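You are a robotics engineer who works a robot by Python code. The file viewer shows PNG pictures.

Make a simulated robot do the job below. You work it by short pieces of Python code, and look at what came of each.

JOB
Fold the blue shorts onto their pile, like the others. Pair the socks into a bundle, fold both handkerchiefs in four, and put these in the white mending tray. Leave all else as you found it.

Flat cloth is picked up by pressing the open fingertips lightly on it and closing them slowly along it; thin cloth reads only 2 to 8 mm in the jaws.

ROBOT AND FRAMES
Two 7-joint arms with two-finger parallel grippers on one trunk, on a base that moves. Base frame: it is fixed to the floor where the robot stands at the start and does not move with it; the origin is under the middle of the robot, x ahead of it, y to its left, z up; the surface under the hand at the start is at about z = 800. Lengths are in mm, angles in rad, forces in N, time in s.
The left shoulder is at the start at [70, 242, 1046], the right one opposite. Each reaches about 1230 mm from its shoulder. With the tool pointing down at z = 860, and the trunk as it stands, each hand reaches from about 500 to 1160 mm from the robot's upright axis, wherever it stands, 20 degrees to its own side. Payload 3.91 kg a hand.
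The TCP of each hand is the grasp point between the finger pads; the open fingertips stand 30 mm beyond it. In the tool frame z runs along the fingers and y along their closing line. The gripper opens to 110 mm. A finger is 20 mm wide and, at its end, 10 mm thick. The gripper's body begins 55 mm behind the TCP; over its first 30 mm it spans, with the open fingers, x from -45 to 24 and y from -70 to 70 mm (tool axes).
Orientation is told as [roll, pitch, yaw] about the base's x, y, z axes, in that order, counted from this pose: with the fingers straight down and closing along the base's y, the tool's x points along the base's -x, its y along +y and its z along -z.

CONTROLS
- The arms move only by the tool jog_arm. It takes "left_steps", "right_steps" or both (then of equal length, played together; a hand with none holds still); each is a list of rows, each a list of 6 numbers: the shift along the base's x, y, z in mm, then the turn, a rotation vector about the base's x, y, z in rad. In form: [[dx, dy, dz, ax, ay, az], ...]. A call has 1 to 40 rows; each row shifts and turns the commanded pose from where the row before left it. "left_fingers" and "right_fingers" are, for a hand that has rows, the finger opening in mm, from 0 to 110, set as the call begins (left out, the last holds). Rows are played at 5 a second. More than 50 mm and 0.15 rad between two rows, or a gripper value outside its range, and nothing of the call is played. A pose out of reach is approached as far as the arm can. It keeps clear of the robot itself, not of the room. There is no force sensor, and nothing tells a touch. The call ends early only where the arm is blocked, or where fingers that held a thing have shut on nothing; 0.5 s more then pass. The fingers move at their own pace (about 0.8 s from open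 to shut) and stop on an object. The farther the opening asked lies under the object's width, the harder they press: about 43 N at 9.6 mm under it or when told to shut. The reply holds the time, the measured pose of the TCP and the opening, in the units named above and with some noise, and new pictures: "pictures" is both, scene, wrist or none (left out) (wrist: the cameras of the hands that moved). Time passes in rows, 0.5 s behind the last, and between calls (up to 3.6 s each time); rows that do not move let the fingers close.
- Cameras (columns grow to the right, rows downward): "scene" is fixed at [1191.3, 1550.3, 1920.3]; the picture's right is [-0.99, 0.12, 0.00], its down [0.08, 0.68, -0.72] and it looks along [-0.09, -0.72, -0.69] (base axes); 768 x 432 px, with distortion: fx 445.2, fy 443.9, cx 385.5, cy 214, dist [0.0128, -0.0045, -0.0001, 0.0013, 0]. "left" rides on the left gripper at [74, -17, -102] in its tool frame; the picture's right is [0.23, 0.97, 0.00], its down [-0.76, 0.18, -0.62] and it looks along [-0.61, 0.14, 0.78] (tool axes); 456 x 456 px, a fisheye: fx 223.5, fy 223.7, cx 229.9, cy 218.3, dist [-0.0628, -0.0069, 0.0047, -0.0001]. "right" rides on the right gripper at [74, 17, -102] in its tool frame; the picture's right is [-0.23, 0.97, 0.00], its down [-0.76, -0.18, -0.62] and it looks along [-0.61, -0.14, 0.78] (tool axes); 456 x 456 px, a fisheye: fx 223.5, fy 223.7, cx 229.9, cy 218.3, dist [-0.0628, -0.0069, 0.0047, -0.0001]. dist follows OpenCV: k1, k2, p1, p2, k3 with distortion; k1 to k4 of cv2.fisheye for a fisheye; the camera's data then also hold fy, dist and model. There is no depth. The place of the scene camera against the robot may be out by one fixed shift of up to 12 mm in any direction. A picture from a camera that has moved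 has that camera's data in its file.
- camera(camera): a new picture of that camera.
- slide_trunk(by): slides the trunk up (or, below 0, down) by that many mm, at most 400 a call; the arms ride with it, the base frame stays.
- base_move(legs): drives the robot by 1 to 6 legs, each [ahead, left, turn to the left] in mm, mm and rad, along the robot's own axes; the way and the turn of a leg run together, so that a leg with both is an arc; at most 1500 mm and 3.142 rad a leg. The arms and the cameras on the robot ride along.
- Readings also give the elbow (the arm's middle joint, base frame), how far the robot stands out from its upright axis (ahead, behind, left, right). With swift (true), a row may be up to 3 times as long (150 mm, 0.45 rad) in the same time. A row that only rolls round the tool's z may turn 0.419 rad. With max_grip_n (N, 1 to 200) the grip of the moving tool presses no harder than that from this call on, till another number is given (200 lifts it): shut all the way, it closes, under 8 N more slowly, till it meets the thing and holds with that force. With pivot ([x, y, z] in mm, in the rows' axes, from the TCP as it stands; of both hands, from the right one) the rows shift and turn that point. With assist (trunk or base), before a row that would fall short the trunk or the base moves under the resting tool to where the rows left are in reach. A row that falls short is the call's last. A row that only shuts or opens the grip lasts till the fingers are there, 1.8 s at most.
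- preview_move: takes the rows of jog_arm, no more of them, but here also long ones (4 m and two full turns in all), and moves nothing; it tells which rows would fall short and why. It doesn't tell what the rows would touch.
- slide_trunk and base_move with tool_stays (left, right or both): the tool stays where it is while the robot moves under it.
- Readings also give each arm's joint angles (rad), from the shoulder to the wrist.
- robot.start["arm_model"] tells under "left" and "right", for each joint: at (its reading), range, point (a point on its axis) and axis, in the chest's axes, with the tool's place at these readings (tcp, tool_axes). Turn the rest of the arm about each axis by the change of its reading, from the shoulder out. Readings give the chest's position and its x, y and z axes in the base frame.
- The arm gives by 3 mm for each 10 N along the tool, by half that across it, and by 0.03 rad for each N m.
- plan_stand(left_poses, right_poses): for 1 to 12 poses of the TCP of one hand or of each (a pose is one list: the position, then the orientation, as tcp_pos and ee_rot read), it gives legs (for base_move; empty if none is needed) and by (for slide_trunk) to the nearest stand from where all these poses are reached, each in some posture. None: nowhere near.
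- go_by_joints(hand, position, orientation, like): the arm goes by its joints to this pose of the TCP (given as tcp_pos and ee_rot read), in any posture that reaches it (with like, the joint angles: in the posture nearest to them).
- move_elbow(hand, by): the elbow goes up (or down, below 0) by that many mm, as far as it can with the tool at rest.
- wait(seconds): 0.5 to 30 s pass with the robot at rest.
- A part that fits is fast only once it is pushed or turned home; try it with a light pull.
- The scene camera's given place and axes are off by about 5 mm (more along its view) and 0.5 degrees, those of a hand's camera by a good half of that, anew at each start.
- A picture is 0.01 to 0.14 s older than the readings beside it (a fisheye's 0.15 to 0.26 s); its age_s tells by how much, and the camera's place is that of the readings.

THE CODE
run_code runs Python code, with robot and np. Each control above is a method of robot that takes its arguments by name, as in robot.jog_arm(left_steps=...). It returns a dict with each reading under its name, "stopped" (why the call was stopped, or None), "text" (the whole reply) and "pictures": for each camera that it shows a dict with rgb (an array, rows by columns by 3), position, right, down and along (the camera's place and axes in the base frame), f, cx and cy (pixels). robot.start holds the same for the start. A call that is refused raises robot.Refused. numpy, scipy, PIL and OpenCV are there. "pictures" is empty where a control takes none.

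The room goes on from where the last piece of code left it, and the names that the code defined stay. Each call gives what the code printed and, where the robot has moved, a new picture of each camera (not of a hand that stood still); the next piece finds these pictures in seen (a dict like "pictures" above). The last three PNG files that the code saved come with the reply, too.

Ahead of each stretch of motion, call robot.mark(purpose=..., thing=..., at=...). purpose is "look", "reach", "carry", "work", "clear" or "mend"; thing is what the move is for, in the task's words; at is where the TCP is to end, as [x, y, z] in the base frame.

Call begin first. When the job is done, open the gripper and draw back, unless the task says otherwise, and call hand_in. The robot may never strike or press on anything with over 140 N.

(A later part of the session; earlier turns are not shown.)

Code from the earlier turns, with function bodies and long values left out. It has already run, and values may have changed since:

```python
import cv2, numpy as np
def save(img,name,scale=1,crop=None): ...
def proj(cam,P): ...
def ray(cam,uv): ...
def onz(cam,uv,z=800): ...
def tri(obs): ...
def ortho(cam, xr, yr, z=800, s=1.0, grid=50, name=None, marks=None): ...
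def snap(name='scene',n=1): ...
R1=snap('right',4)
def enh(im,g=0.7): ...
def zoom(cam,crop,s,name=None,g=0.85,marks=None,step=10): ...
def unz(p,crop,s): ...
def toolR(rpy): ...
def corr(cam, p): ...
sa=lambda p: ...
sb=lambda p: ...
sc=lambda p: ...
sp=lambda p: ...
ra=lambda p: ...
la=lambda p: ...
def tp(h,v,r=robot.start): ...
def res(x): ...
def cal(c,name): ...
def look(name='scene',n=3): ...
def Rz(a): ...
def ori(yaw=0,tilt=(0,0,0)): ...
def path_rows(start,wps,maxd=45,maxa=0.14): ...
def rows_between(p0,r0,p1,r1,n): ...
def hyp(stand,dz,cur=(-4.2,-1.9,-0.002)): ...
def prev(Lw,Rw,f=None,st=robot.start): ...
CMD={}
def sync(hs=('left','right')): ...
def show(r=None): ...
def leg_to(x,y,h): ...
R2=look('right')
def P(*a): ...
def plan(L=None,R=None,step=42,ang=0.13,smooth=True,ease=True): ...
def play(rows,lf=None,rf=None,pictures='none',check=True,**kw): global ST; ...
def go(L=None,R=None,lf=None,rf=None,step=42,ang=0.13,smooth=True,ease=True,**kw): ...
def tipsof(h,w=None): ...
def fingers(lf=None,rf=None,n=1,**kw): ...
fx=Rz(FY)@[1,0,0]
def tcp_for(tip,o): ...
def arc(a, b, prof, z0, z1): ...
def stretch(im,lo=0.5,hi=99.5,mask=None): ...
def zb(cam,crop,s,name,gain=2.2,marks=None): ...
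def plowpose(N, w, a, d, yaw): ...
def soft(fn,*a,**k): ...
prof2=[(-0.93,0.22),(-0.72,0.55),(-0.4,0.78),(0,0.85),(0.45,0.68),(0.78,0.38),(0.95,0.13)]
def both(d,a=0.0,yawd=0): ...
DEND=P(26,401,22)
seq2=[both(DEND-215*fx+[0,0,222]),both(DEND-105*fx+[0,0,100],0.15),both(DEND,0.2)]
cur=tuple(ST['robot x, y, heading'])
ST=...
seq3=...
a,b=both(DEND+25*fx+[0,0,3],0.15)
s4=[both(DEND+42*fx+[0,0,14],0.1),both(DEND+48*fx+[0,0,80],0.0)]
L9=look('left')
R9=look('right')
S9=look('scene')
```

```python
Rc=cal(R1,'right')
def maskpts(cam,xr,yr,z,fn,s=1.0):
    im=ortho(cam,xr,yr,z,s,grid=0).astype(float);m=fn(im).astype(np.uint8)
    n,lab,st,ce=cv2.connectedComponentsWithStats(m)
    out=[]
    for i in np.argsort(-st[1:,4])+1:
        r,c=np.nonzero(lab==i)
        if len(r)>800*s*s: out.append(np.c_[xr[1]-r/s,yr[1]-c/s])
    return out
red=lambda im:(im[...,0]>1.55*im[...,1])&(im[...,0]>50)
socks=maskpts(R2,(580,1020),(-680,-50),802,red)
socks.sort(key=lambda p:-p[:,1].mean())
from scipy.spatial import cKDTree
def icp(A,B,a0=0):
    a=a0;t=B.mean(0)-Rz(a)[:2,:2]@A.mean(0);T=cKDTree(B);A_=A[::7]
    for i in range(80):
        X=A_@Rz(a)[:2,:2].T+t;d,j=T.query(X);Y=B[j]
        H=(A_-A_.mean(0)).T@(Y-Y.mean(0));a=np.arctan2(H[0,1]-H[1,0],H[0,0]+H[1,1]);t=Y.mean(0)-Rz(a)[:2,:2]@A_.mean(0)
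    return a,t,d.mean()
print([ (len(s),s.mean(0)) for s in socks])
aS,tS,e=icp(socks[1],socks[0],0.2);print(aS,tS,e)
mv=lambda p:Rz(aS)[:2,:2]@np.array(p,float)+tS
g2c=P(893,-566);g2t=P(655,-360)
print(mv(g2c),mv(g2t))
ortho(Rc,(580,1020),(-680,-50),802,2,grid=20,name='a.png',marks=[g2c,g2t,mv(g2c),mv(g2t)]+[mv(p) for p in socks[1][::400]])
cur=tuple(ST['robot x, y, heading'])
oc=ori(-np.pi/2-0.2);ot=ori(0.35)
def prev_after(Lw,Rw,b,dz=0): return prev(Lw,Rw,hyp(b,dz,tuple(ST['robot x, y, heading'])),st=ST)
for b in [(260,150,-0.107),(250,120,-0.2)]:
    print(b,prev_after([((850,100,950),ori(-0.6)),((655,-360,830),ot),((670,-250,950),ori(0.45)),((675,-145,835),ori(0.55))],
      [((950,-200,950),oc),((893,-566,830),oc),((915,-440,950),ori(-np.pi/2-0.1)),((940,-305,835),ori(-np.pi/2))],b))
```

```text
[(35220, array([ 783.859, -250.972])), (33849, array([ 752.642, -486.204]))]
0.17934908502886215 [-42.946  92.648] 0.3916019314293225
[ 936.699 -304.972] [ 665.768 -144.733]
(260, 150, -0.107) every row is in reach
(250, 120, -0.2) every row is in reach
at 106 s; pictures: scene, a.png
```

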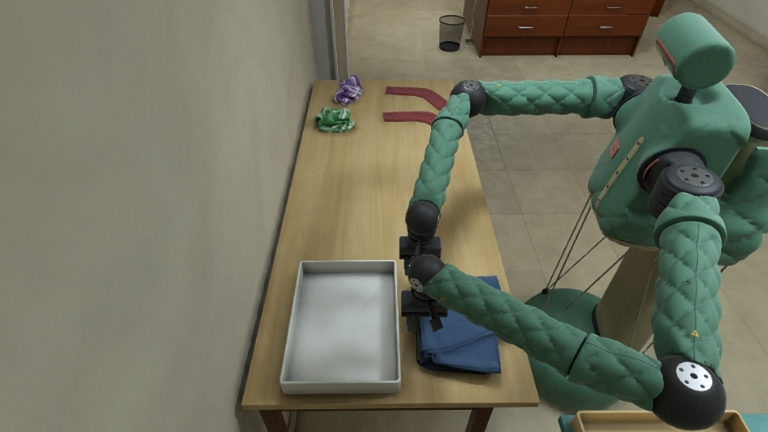

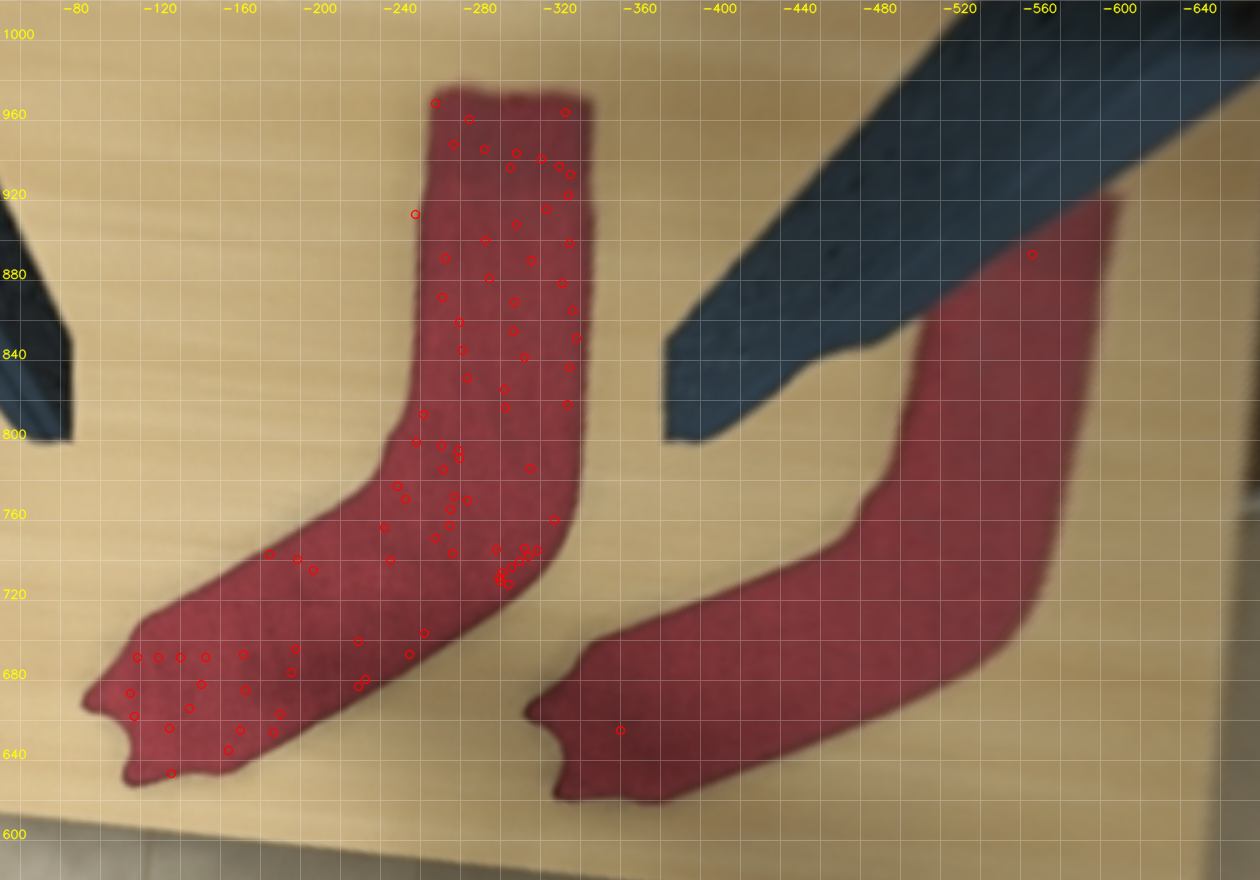

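```python
g2c=P(890,-565,0);g2t=P(659,-366,0)
oc=ori(-np.pi/2-0.22);ot=ori(0.35)
robot.mark(purpose='reach',thing='socks',at=[890,-565,830])
ST=robot.base_move(legs=[leg_to(255,140,-0.15)]);sync();show()
S10=look('scene');zb(S10,(390,250,550,390),7,'a.png',1.6)
go(L=[(P(850,100,960),ori(-0.6)),(g2t+[10,30,905],ot),(g2t+[0,0,872],ot)],R=[(P(960,-180,965),oc),(g2c+[3,15,905],oc),(g2c+[0,0,872],oc)],lf=44,rf=44,step=46)
show()
L10=look('left');R10=look('right')
ortho(L10,(580,900),(-620,-80),802,2,grid=20,name='b.png',marks=tipsof('left'))
ortho(R10,(700,1020),(-700,-220),802,2,grid=20,name='c.png',marks=tipsof('right'))
```

```text
left [1023.1, 566.8, 941.4] [0.002, 0.004, -1.601] w 52.0 cmd [1023.1  566.8  941.4] q [ 1.51  1.33 -1.61  1.89  1.52 -1.48 -0.88] elb [612.0, 862.0, 1185.0]
right [1019.7, 385.4, 942.0] [0.0, 0.002, -1.601] w 52.0 cmd [1019.7  385.4  942. ] q [ 1.62 -0.13 -1.74  1.32 -1.48  1.4  -0.26] elb [830.0, -81.0, 1218.0]
t 109.2 base [260.8, 152.2, -0.166] chest [271.4, 154.9, 1194.5]
left [659.3, -366.5, 871.6] [0.002, 0.0, 0.347] w 43.9 cmd [ 659. -366.  872.] q [ 1.37 -0.29 -1.65  1.54  1.37 -1.54  2.35] elb [826.0, 111.0, 1090.0]
right [890.4, -565.6, 871.9] [0.002, 0.002, -1.789] w 43.9 cmd [ 890. -565.  872.] q [ 1.64  1.26 -1.89  1.66 -1.58  1.31 -1.12] elb [402.0, -630.0, 1198.0]
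t 115.6 base [260.7, 152.3, -0.164] chest [268.1, 140.6, 1194.5]
at 116 s; pictures: scene, right, left, a.png, b.png, c.png
```

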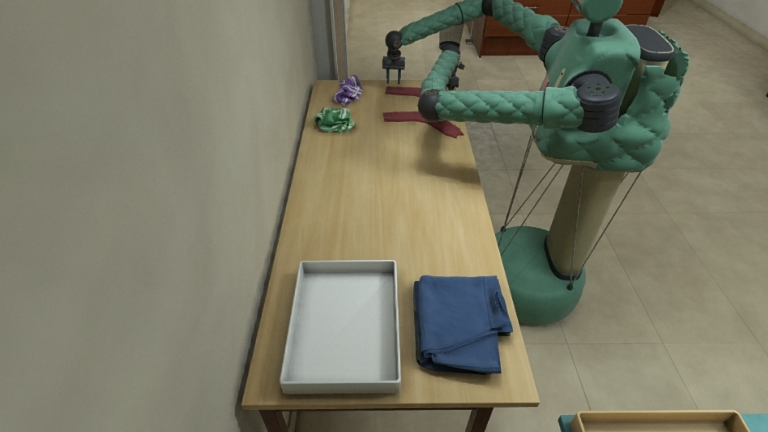

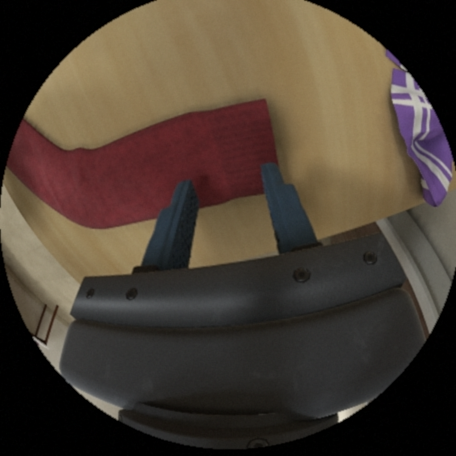

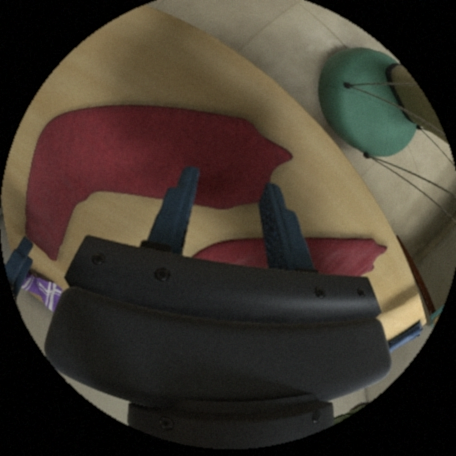

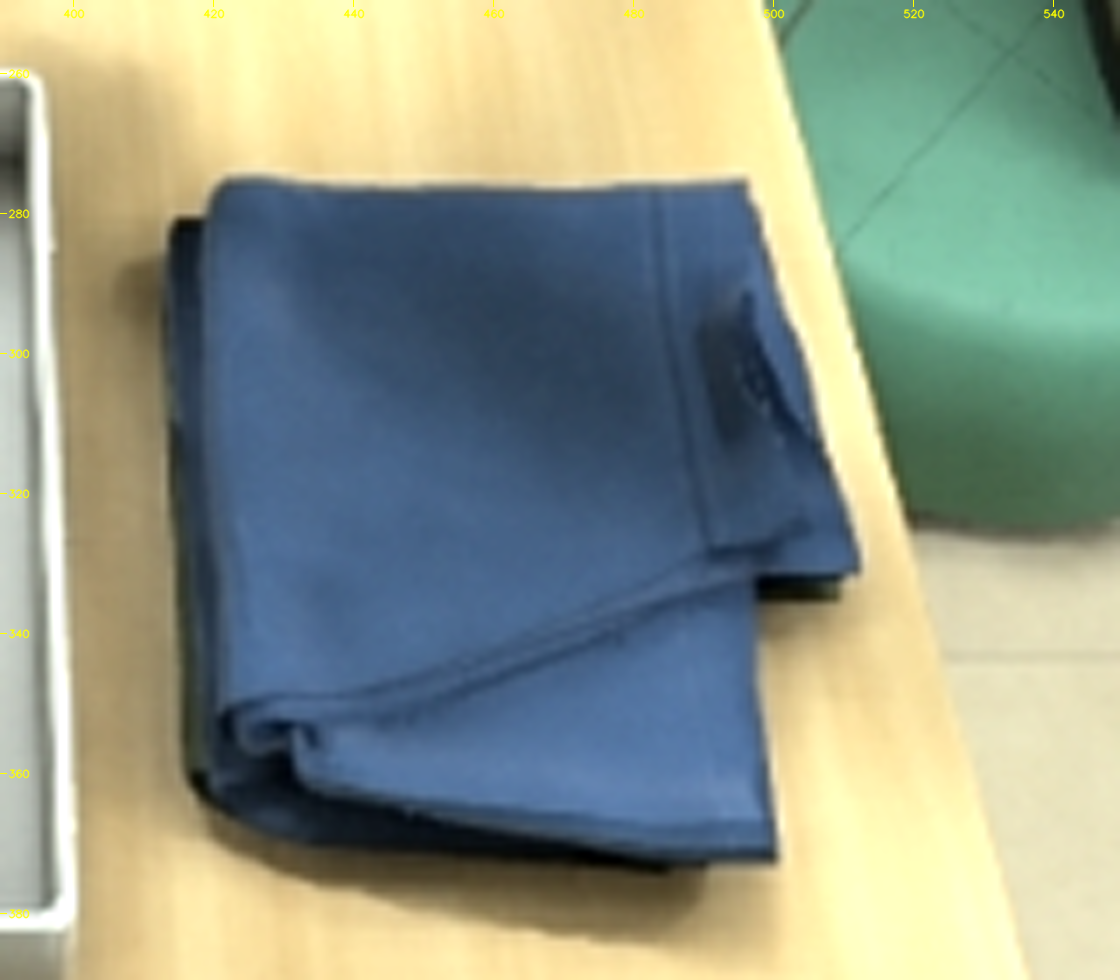

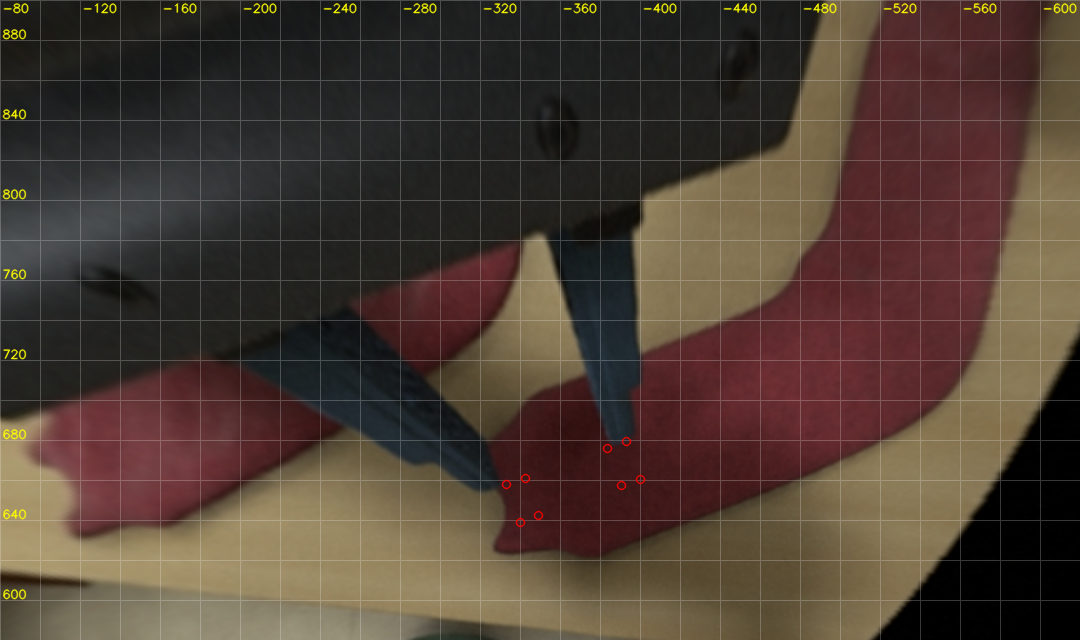

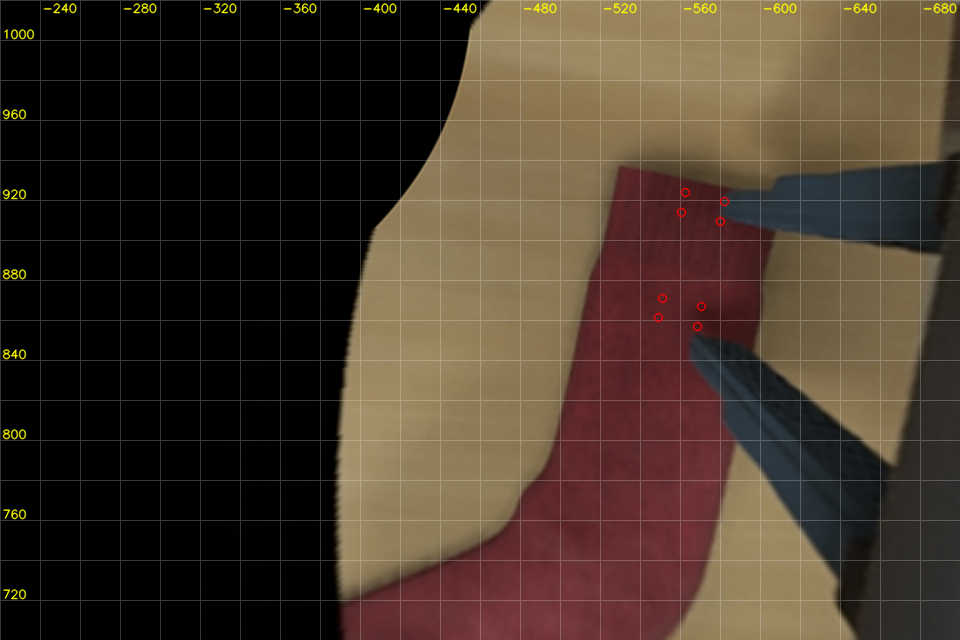

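```python
g2t=P(662,-366,830.5);g2c=P(891,-564,830.5)
go(L=[(g2t+[0,0,12],ot),(g2t,ot)],R=[(g2c+[0,0,12],oc),(g2c,oc)],step=14);show()
for w in (33,22,12,0): soft(fingers,w,w)
show()
L10=look('left');R10=look('right')
zb(L10,(60,60,400,280),3,'a.png',1.6);zb(R10,(60,60,400,280),3,'b.png',1.6)
```

```text
left [662.2, -365.9, 832.3] [-0.002, -0.002, 0.347] w 43.9 cmd [ 662.  -366.   830.5] q [ 1.32 -0.29 -1.69  1.51  1.32 -1.51  2.33] elb [821.0, 112.0, 1068.0]
right [891.2, -564.4, 832.4] [0.003, 0.002, -1.789] w 43.9 cmd [ 891.  -564.   830.5] q [ 1.6   1.24 -1.92  1.63 -1.59  1.24 -1.12] elb [414.0, -628.0, 1190.0]
t 116.6 base [260.7, 152.4, -0.164] chest [267.3, 141.6, 1196.3]
left [662.7, -366.1, 832.4] [-0.003, -0.002, 0.349] w 3.7 cmd [ 662.  -366.   830.5] q [ 1.32 -0.29 -1.69  1.51  1.32 -1.51  2.33] elb [821.0, 113.0, 1068.0]
right [891.3, -564.0, 832.4] [0.002, 0.005, -1.787] w 3.7 cmd [ 891.  -564.   830.5] q [ 1.6   1.24 -1.92  1.63 -1.59  1.24 -1.13] elb [414.0, -628.0, 1190.0]
t 123.8 base [260.7, 152.4, -0.164] chest [267.1, 141.6, 1195.9]
at 124 s; pictures: scene, right, left, a.png, b.png
```

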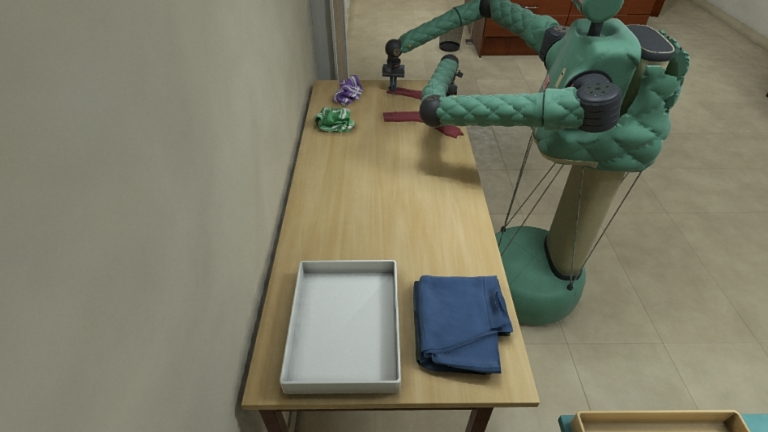

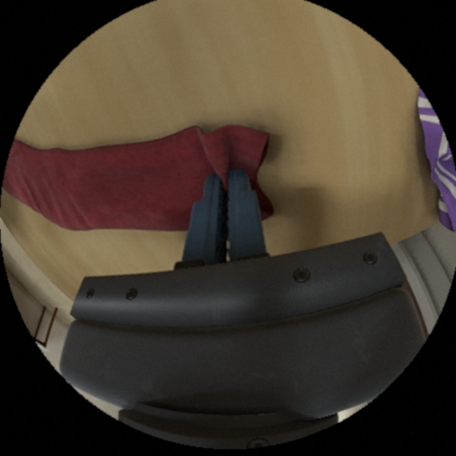

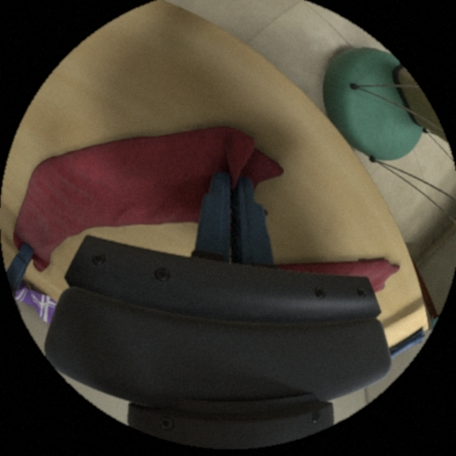

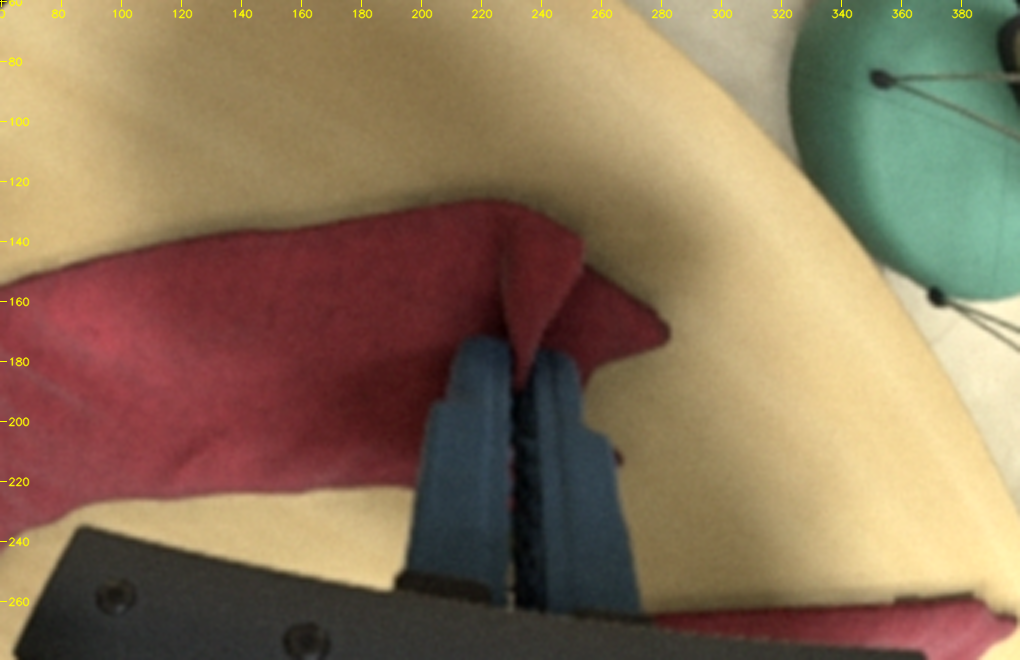

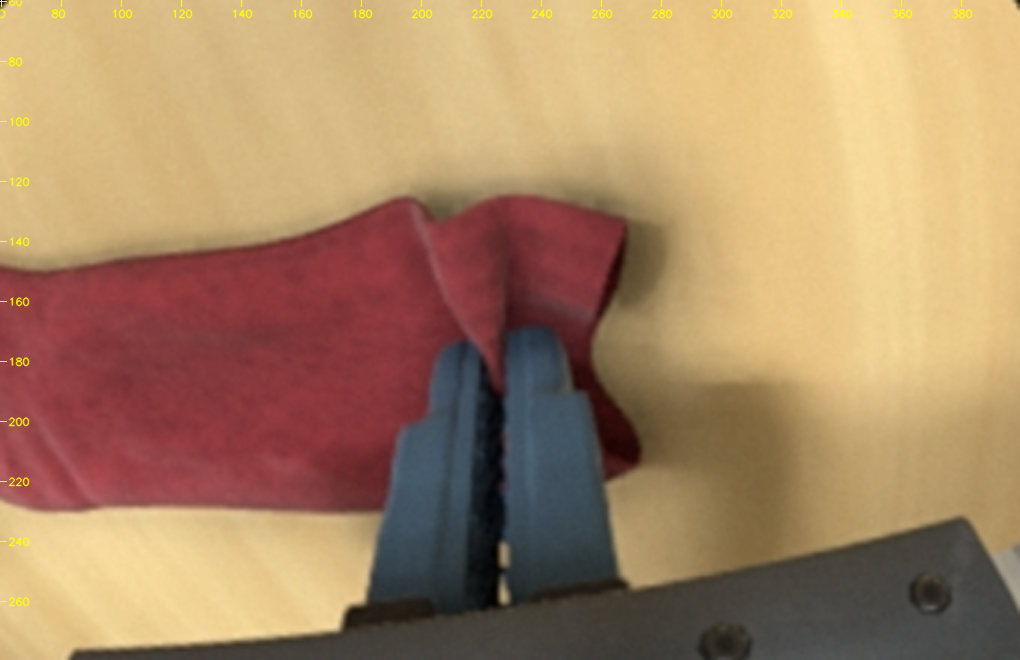

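```python
ot2=ori(0.35+aS);oc2=ori(-np.pi/2-0.22+aS)
ut=ot2.apply([0,1,0]);uc=oc2.apply([0,1,0])   # outward along the sock
eT=np.r_[mv(g2t[:2]),0]-18*ut;eC=np.r_[mv(g2c[:2]),0]-18*uc
nrm=P(0.535,0.845,0)
print(eT,eC,np.linalg.norm(eT-eC),np.linalg.norm(g2t-g2c))
def mid(a,b,f): return a+(b-a)*f
sT=g2t*[1,1,0];sC=g2c*[1,1,0]
WL=[(mid(sT,eT-120*nrm,0.15)-8*ut+[0,0,890],ori(0.38)),(eT-120*nrm+[25,0,925],ori(0.48)),(eT-60*nrm+[0,0,885],ot2),(eT+[0,0,841],ot2)]
WR=[(mid(sC,eC-120*nrm,0.15)-8*uc+[0,0,890],ori(-np.pi/2-0.19)),(eC-120*nrm+[25,0,925],ori(-np.pi/2-0.09)),(eC-60*nrm+[0,0,885],oc2),(eC+[0,0,841],oc2)]
print([np.round(np.linalg.norm(a[0]-b[0])) for a,b in zip(WL,WR)],[np.round(a[0]) for a in WL])
robot.mark(purpose='carry',thing='socks',at=WR[-1][0].tolist())
go(L=WL,R=WR,step=24);show()
L10=look('left');R10=look('right');S10=look('scene')
ortho(L10,(580,900),(-480,-20),804,2,grid=20,name='b.png',marks=tipsof('left'))
ortho(R10,(680,1020),(-480,-120),804,2,grid=20,name='c.png',marks=tipsof('right'))
```

```text
[ 682.816 -164.924    0.   ] [ 916.389 -302.629    0.   ] 271.14413882682186 302.72925197278175
[np.float64(284.0), np.float64(271.0), np.float64(271.0), np.float64(271.0)] [array([ 660., -358.,  890.]), array([ 644., -266.,  925.]), array([ 651., -216.,  885.]), array([ 683., -165.,  841.])]
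left [683.6, -163.8, 841.2] [0.007, -0.004, 0.527] w 3.7 cmd [ 682.8 -164.9  841. ] q [ 1.34  0.07 -1.7   1.96  1.3  -1.54  2.61] elb [887.0, 293.0, 1066.9]
right [916.6, -302.6, 841.3] [0.003, 0.0, -1.609] w 3.7 cmd [ 916.4 -302.6  841. ] q [ 1.6   1.02 -1.91  1.9  -1.67  1.26 -0.8 ] elb [528.0, -587.0, 1192.0]
t 128.2 base [260.7, 152.4, -0.164] chest [269.2, 143.9, 1194.1]
at 128 s; pictures: scene, right, left, b.png, c.png
```

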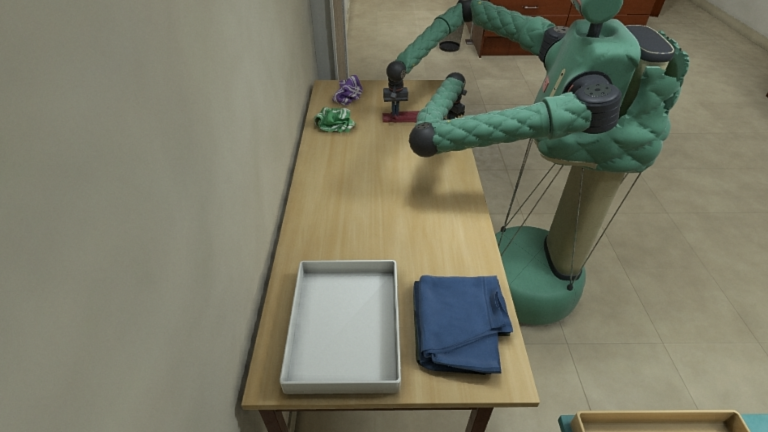

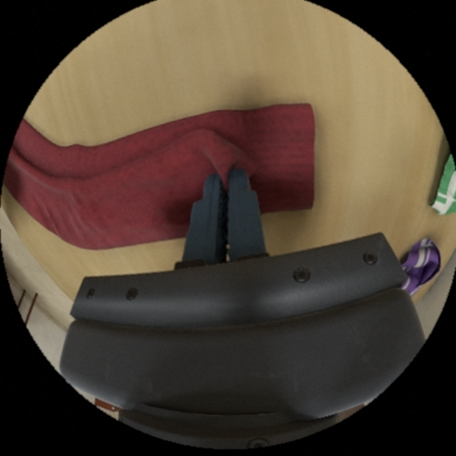

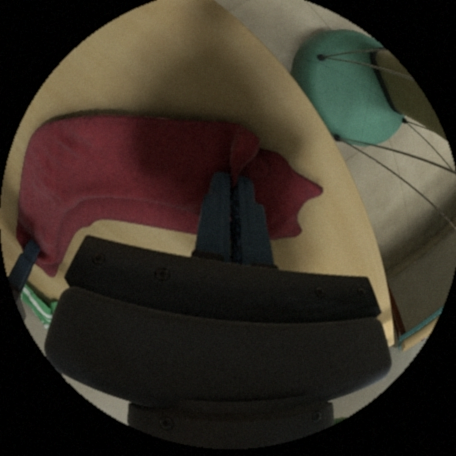

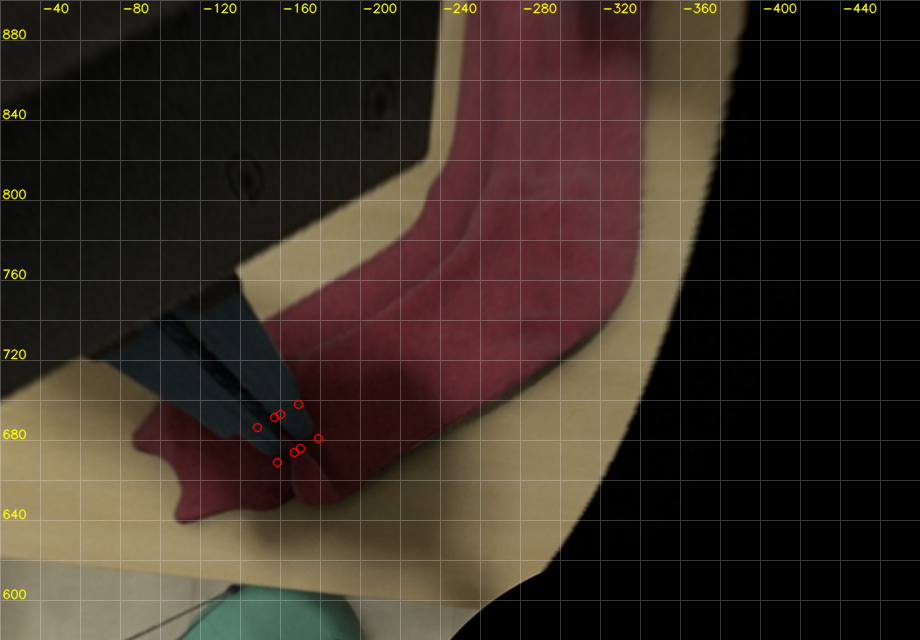

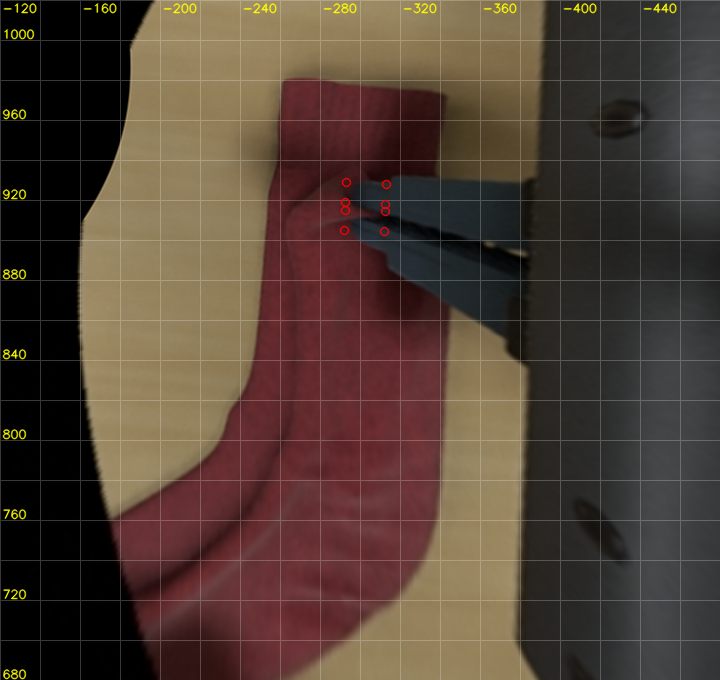

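```python
eT2=eT+P(11,9,0);eC2=eC+P(4,10,0)
go(L=[(eT2+[0,0,840],ot2),(eT2+[0,0,834],ot2)],R=[(eC2+[0,0,840],oc2),(eC2+[0,0,834],oc2)],step=7,ease=False);show()
for w in (17,31,44):
    soft(go,L=[(eT2+(w-4)/2*ut+[0,0,834],ot2)],R=[(eC2+(w-4)/2*uc+[0,0,834],oc2)],lf=w,rf=w,ease=False,check=False)
robot.mark(purpose='clear',thing='socks',at=(eT2+20*ut+[0,0,880]).tolist())
go(L=[(eT2+28*ut+[0,0,880],ot2)],R=[(eC2+22*uc+[0,0,900],oc2)],step=25);show()
L10=look('left');R10=look('right');S10=look('scene')
ortho(L10,(580,900),(-480,-20),805,2,grid=20,name='b.png',marks=tipsof('left'))
ortho(R10,(680,1020),(-480,-120),805,2,grid=20,name='c.png',marks=tipsof('right'))
```

```text
left [694.0, -155.0, 837.3] [0.0, 0.002, 0.534] w 3.7 cmd [ 693.8 -155.9  834. ] q [ 1.34  0.09 -1.7   1.97  1.29 -1.52  2.59] elb [888.0, 307.0, 1064.0]
right [920.4, -292.8, 836.3] [0.005, 0.0, -1.611] w 3.7 cmd [ 920.4 -292.6  834. ] q [ 1.59  1.   -1.91  1.89 -1.68  1.26 -0.78] elb [537.0, -582.0, 1189.0]
t 129.2 base [260.7, 152.4, -0.164] chest [268.3, 144.3, 1194.4]
left [680.2, -130.4, 880.3] [0.0, 0.0, 0.536] w 43.9 cmd [ 679.7 -131.8  880. ] q [ 1.38  0.12 -1.66  2.06  1.34 -1.56  2.64] elb [894.9, 322.0, 1089.0]
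right [942.2, -293.5, 900.4] [0.0, 0.004, -1.607] w 43.9 cmd [ 942.4 -293.5  900. ] q [ 1.66  0.99 -1.88  1.87 -1.6   1.33 -0.82] elb [542.0, -579.0, 1216.0]
t 132.8 base [260.7, 152.4, -0.164] chest [269.2, 144.4, 1195.5]
at 133 s; pictures: scene, right, left, b.png, c.png
```

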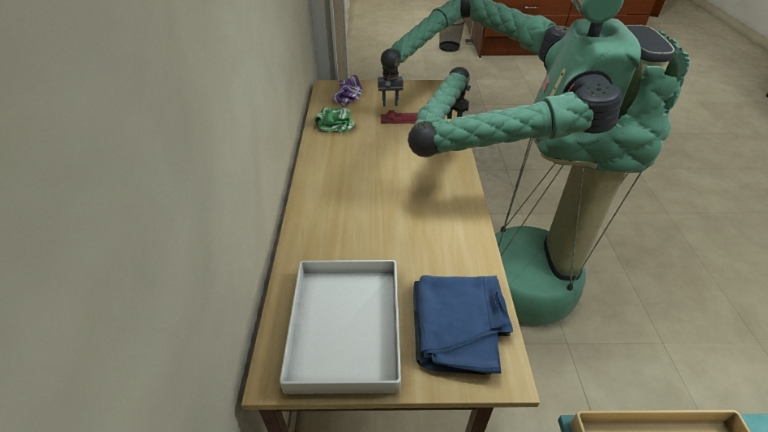

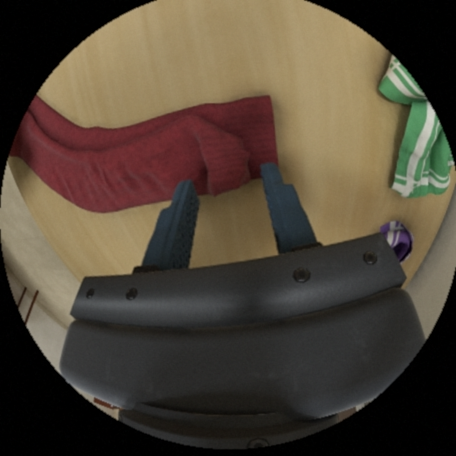

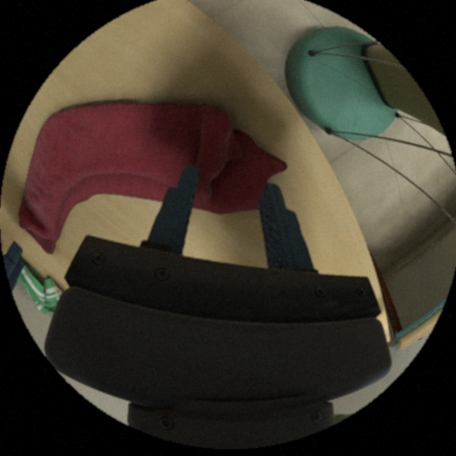

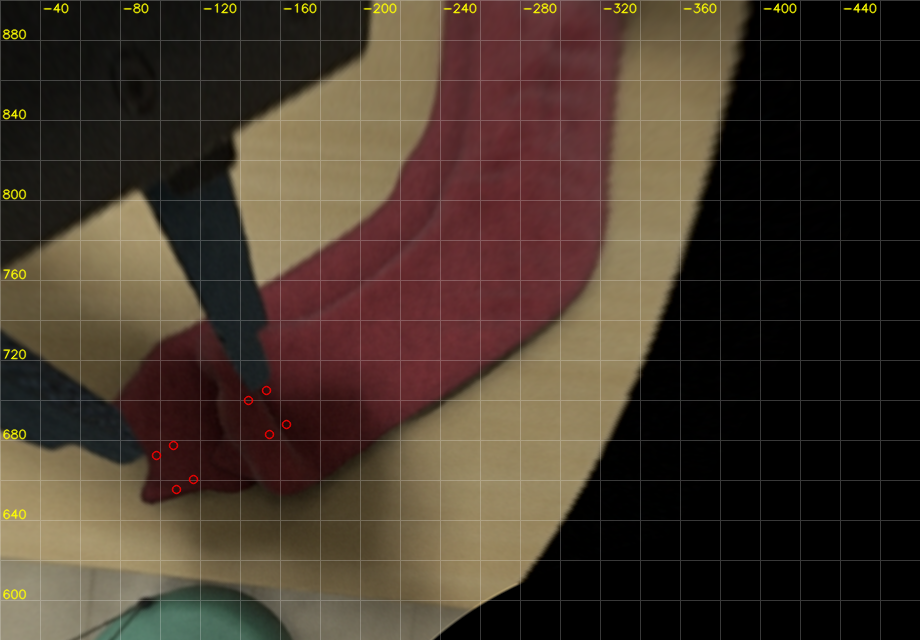

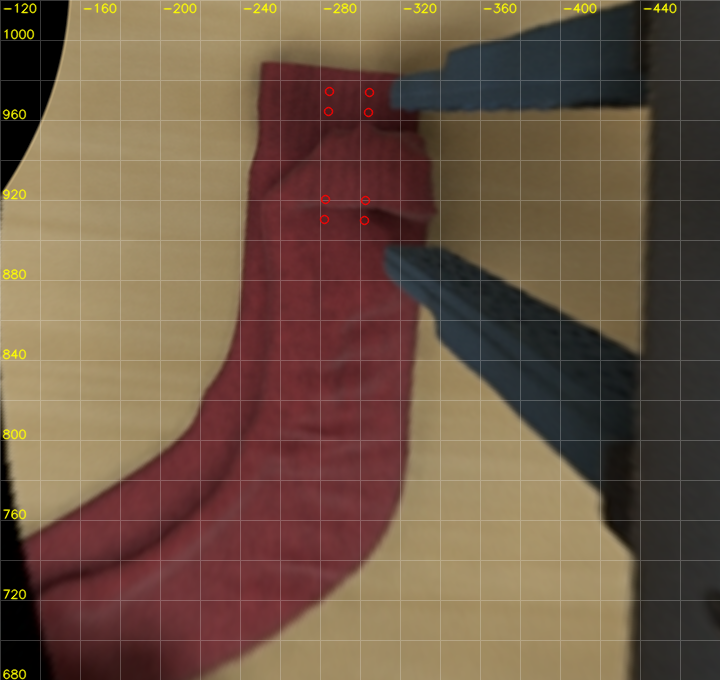

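```python
def plow(h,N,d,yaw,w0,thick,wend=20,stepw=11,amax=0.2,approach=True,other=None):
    ws=list(np.linspace(w0,wend,int(np.ceil((w0-wend)/stepw))+1))
    k='L' if h=='left' else 'R';f='lf' if h=='left' else 'rf'
    al=lambda w:min(amax,thick/(w+10)+0.012)
    if approach:
        p=plowpose(N,w0,al(w0),d,yaw);kw={k:[(p[0]+[0,0,20],p[1]),p],f:w0}
        go(step=14,**kw)
    print('down',ST[h+'_tcp_pos'],np.round(CMD[h][0],1))
    for w in ws[1:]:
        soft(go,ease=False,check=False,**{k:[plowpose(N,w,al(w),d,yaw)],f:float(w)})
    soft(fingers,**{f:0});print('grip',ST[h+'_gripper_width'],ST[h+'_tcp_pos'],np.round(CMD[h][0],1))
ywT=0.555;ut=ori(ywT).apply([0,1,0])
NT=P(668,-97,803.5)-77*ut
robot.mark(purpose='reach',thing='socks',at=plowpose(NT,90,0.06,ut,ywT)[0].tolist())
p=plowpose(NT,90,0.06,ut,ywT)
go(L=[(p[0]+[0,0,32],p[1])],R=[(P(850,-560,935),oc2)],lf=90,rf=70)
plow('left',NT,ut,ywT,90,5.3,wend=24)
L10=look('left');zb(L10,(20,40,400,280),3,'a.png',1.6)
```

```text
down [684.0, -120.9, 833.8] [ 683.9 -122.6  830.5]
grip 7.1 [700.4, -147.2, 832.8] [ 699.7 -148.1  831.1]
at 142 s; pictures: scene, right, left, a.png
```

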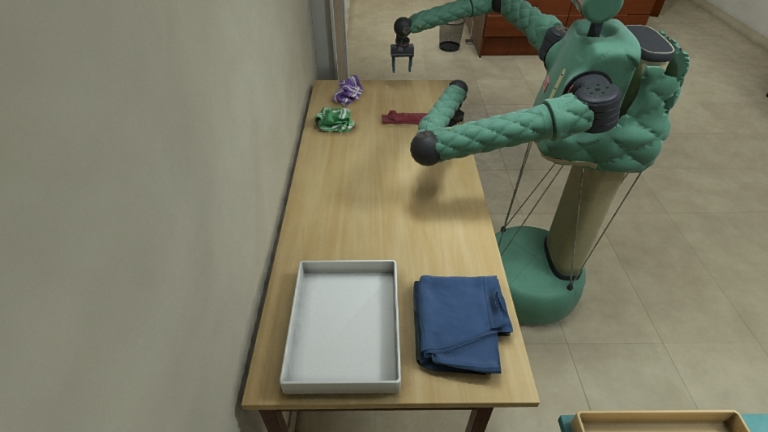

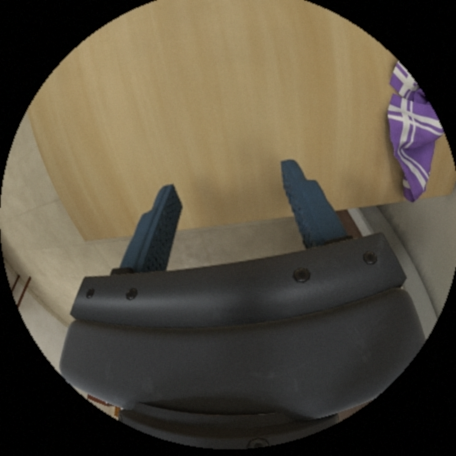

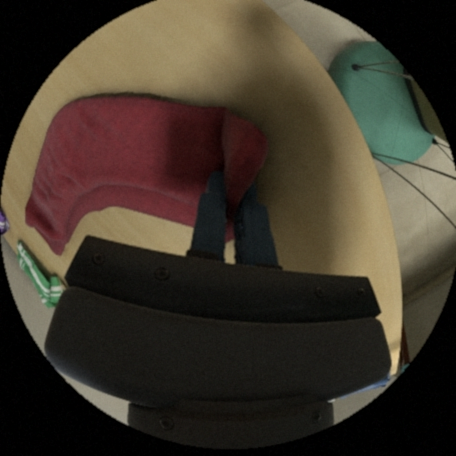

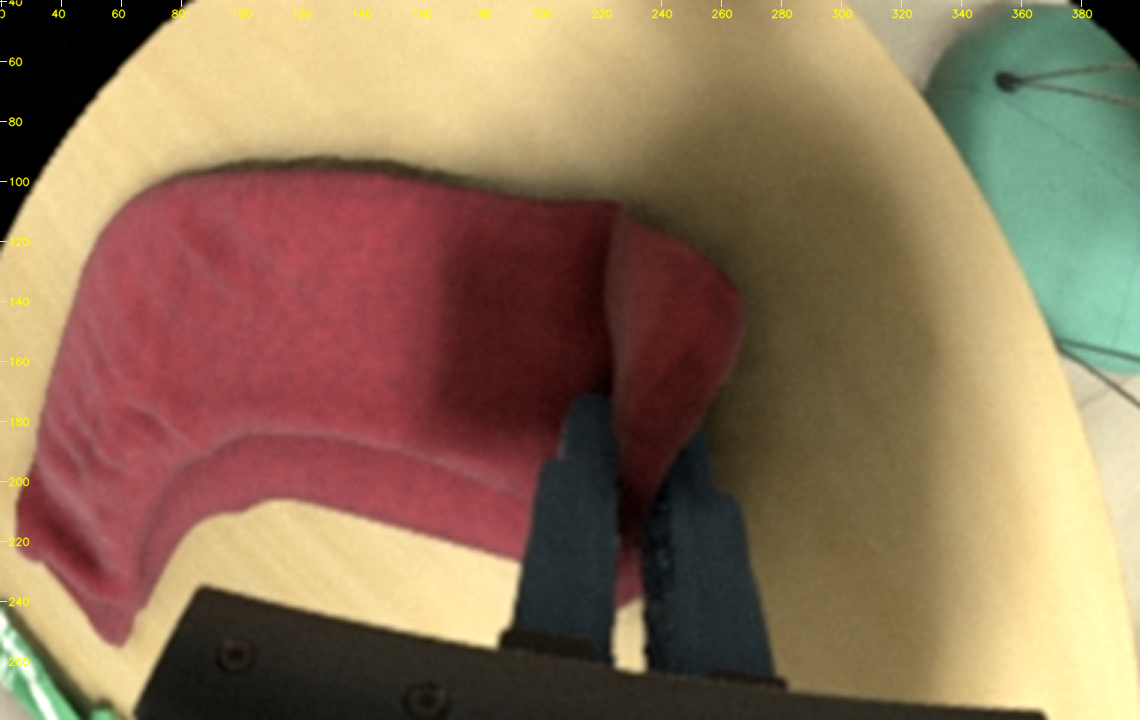

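```python
tT=arc((703,-153),(900,-280),prof2+[(1,0)],804,816)
oT=[ori(ywT+0.78*(s+1)/2) for s,h in prof2+[(1,0)]]
WL=[(tcp_for(t,o),o) for t,o in zip(tT,oT)]
print(prev(WL,None,st=ST))
robot.mark(purpose='work',thing='socks',at=WL[-1][0].tolist())
go(L=WL,step=22);show()
L10=look('left');S10=look('scene');zb(L10,(20,0,456,300),2.5,'a.png',1.6);zb(S10,(370,80,480,150),9,'b.png',1.3)
ortho(L10,(680,1020),(-450,-120),808,2,grid=20,name='c.png',marks=tipsof('left'))
```

```text
every row is in reach
left [900.4, -278.6, 845.6] [0.002, -0.005, 1.328] w 6.8 cmd [ 900. -280.  846.] q [ 1.35 -0.06 -1.59  1.38  1.35 -1.52  2.93] elb [874.0, 227.0, 1077.0]
right [850.2, -560.1, 935.6] [0.0, 0.0, -1.609] w 69.7 cmd [ 850. -560.  935.] q [ 1.72  1.36 -1.86  1.77 -1.58  1.42 -1.28] elb [353.0, -638.0, 1208.0]
t 145.6 base [260.7, 152.4, -0.164] chest [268.6, 141.7, 1195.2]
at 146 s; pictures: scene, left, a.png, b.png, c.png
```

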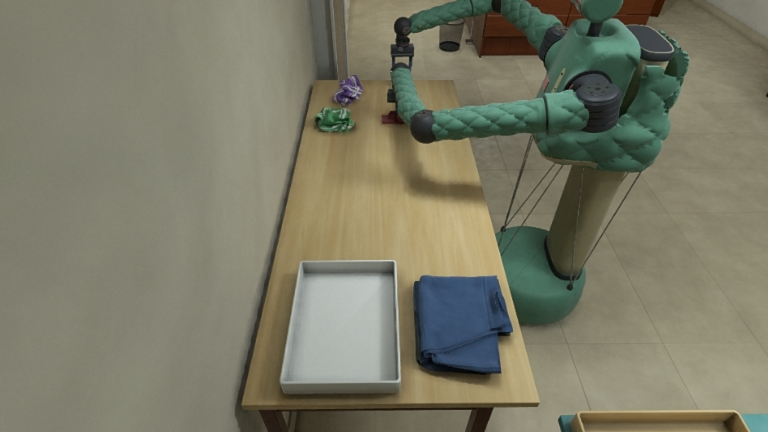

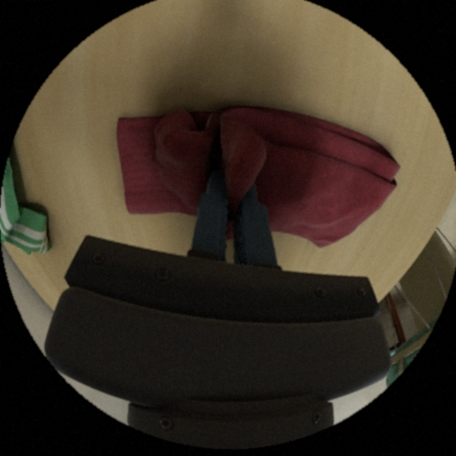

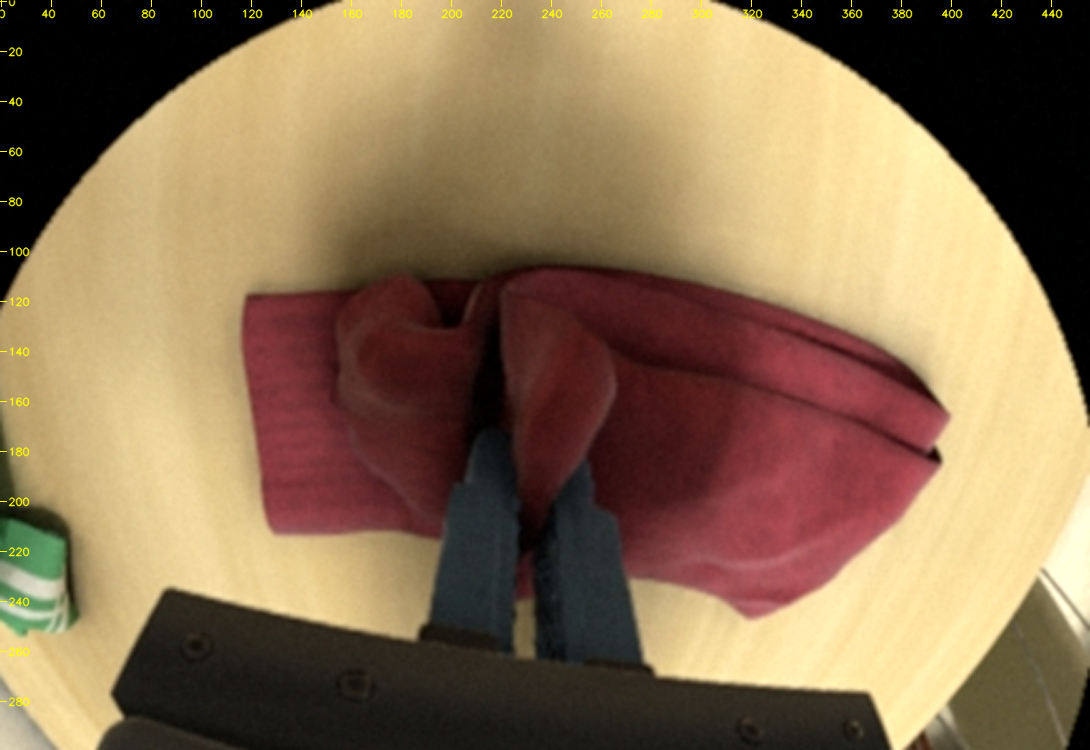

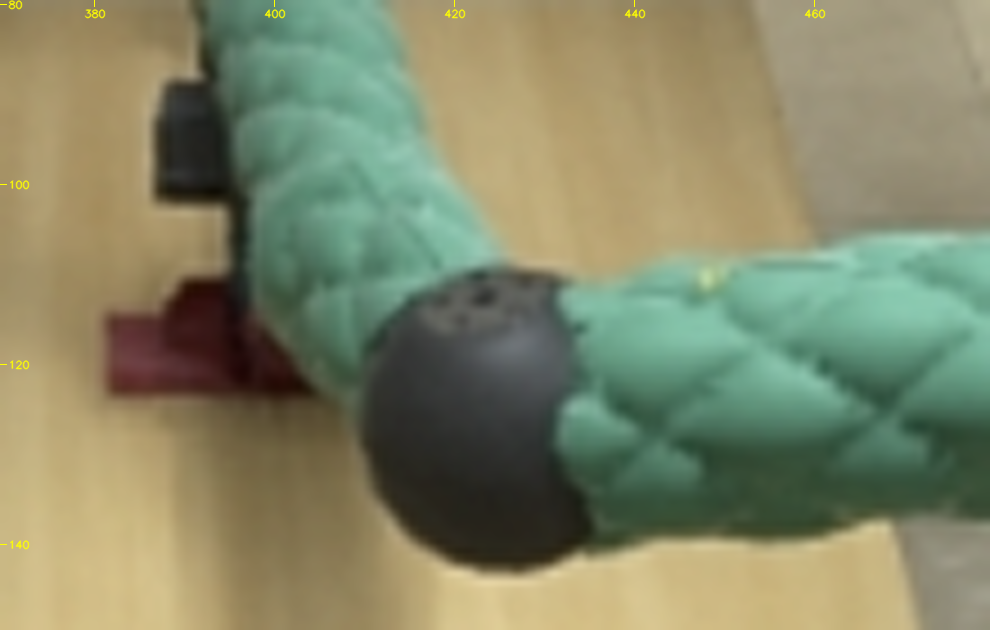

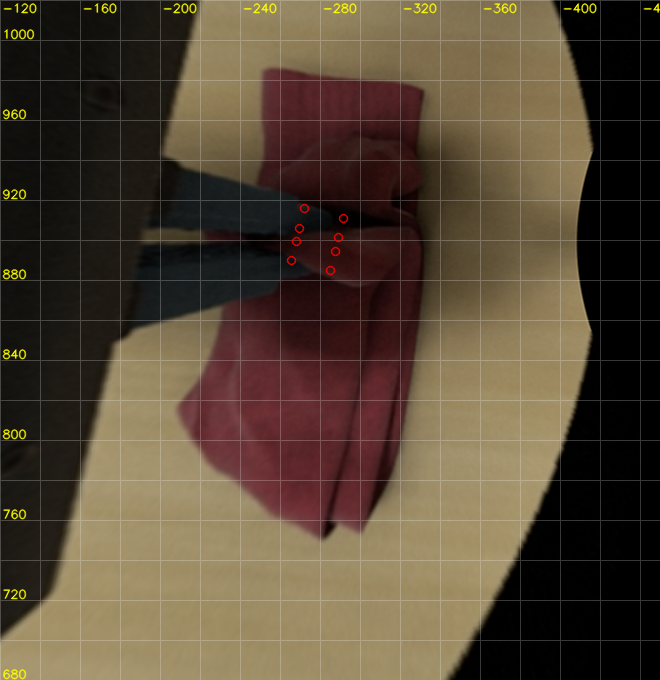

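```python
oX=CMD['left'][1]
robot.mark(purpose='clear',thing='socks',at=[950,-280,900])
soft(go,L=[(CMD['left'][0]+[6,0,2],oX)],lf=36,step=3,ease=False)
go(L=[(P(935,-282,858),oX),(P(950,-275,900),oX)],step=18)
oH=ori(-np.pi/2-0.05)
robot.mark(purpose='reach',thing='socks',at=[785,-268,836])
go(L=[(P(945,-170,935),ori(0.8)),(P(930,-20,940),ori(-0.05))],R=[(P(820,-480,925),oH),(P(785,-270,885),oH)],lf=110,rf=80)
show()
R10=look('right');L10=look('left');zb(R10,(20,0,456,300),2.5,'a.png',1.6)
ortho(R10,(680,1020),(-450,-120),810,2,grid=20,name='c.png',marks=tipsof('right'))
```

```text
left [929.7, -19.7, 940.9] [0.0, -0.002, -0.051] w 110.2 cmd [930. -20. 940.] q [ 1.47  0.43 -1.57  1.86  1.47 -1.56  1.55] elb [896.0, 485.0, 1146.1]
right [784.7, -270.4, 886.0] [-0.002, 0.0, -1.618] w 79.6 cmd [ 785. -270.  885.] q [ 1.66  1.19 -1.92  2.23 -1.72  1.34 -0.63] elb [442.0, -620.0, 1203.0]
t 152.0 base [260.7, 152.3, -0.166] chest [269.3, 145.7, 1194.6]
at 152 s; pictures: scene, right, left, a.png, c.png
```

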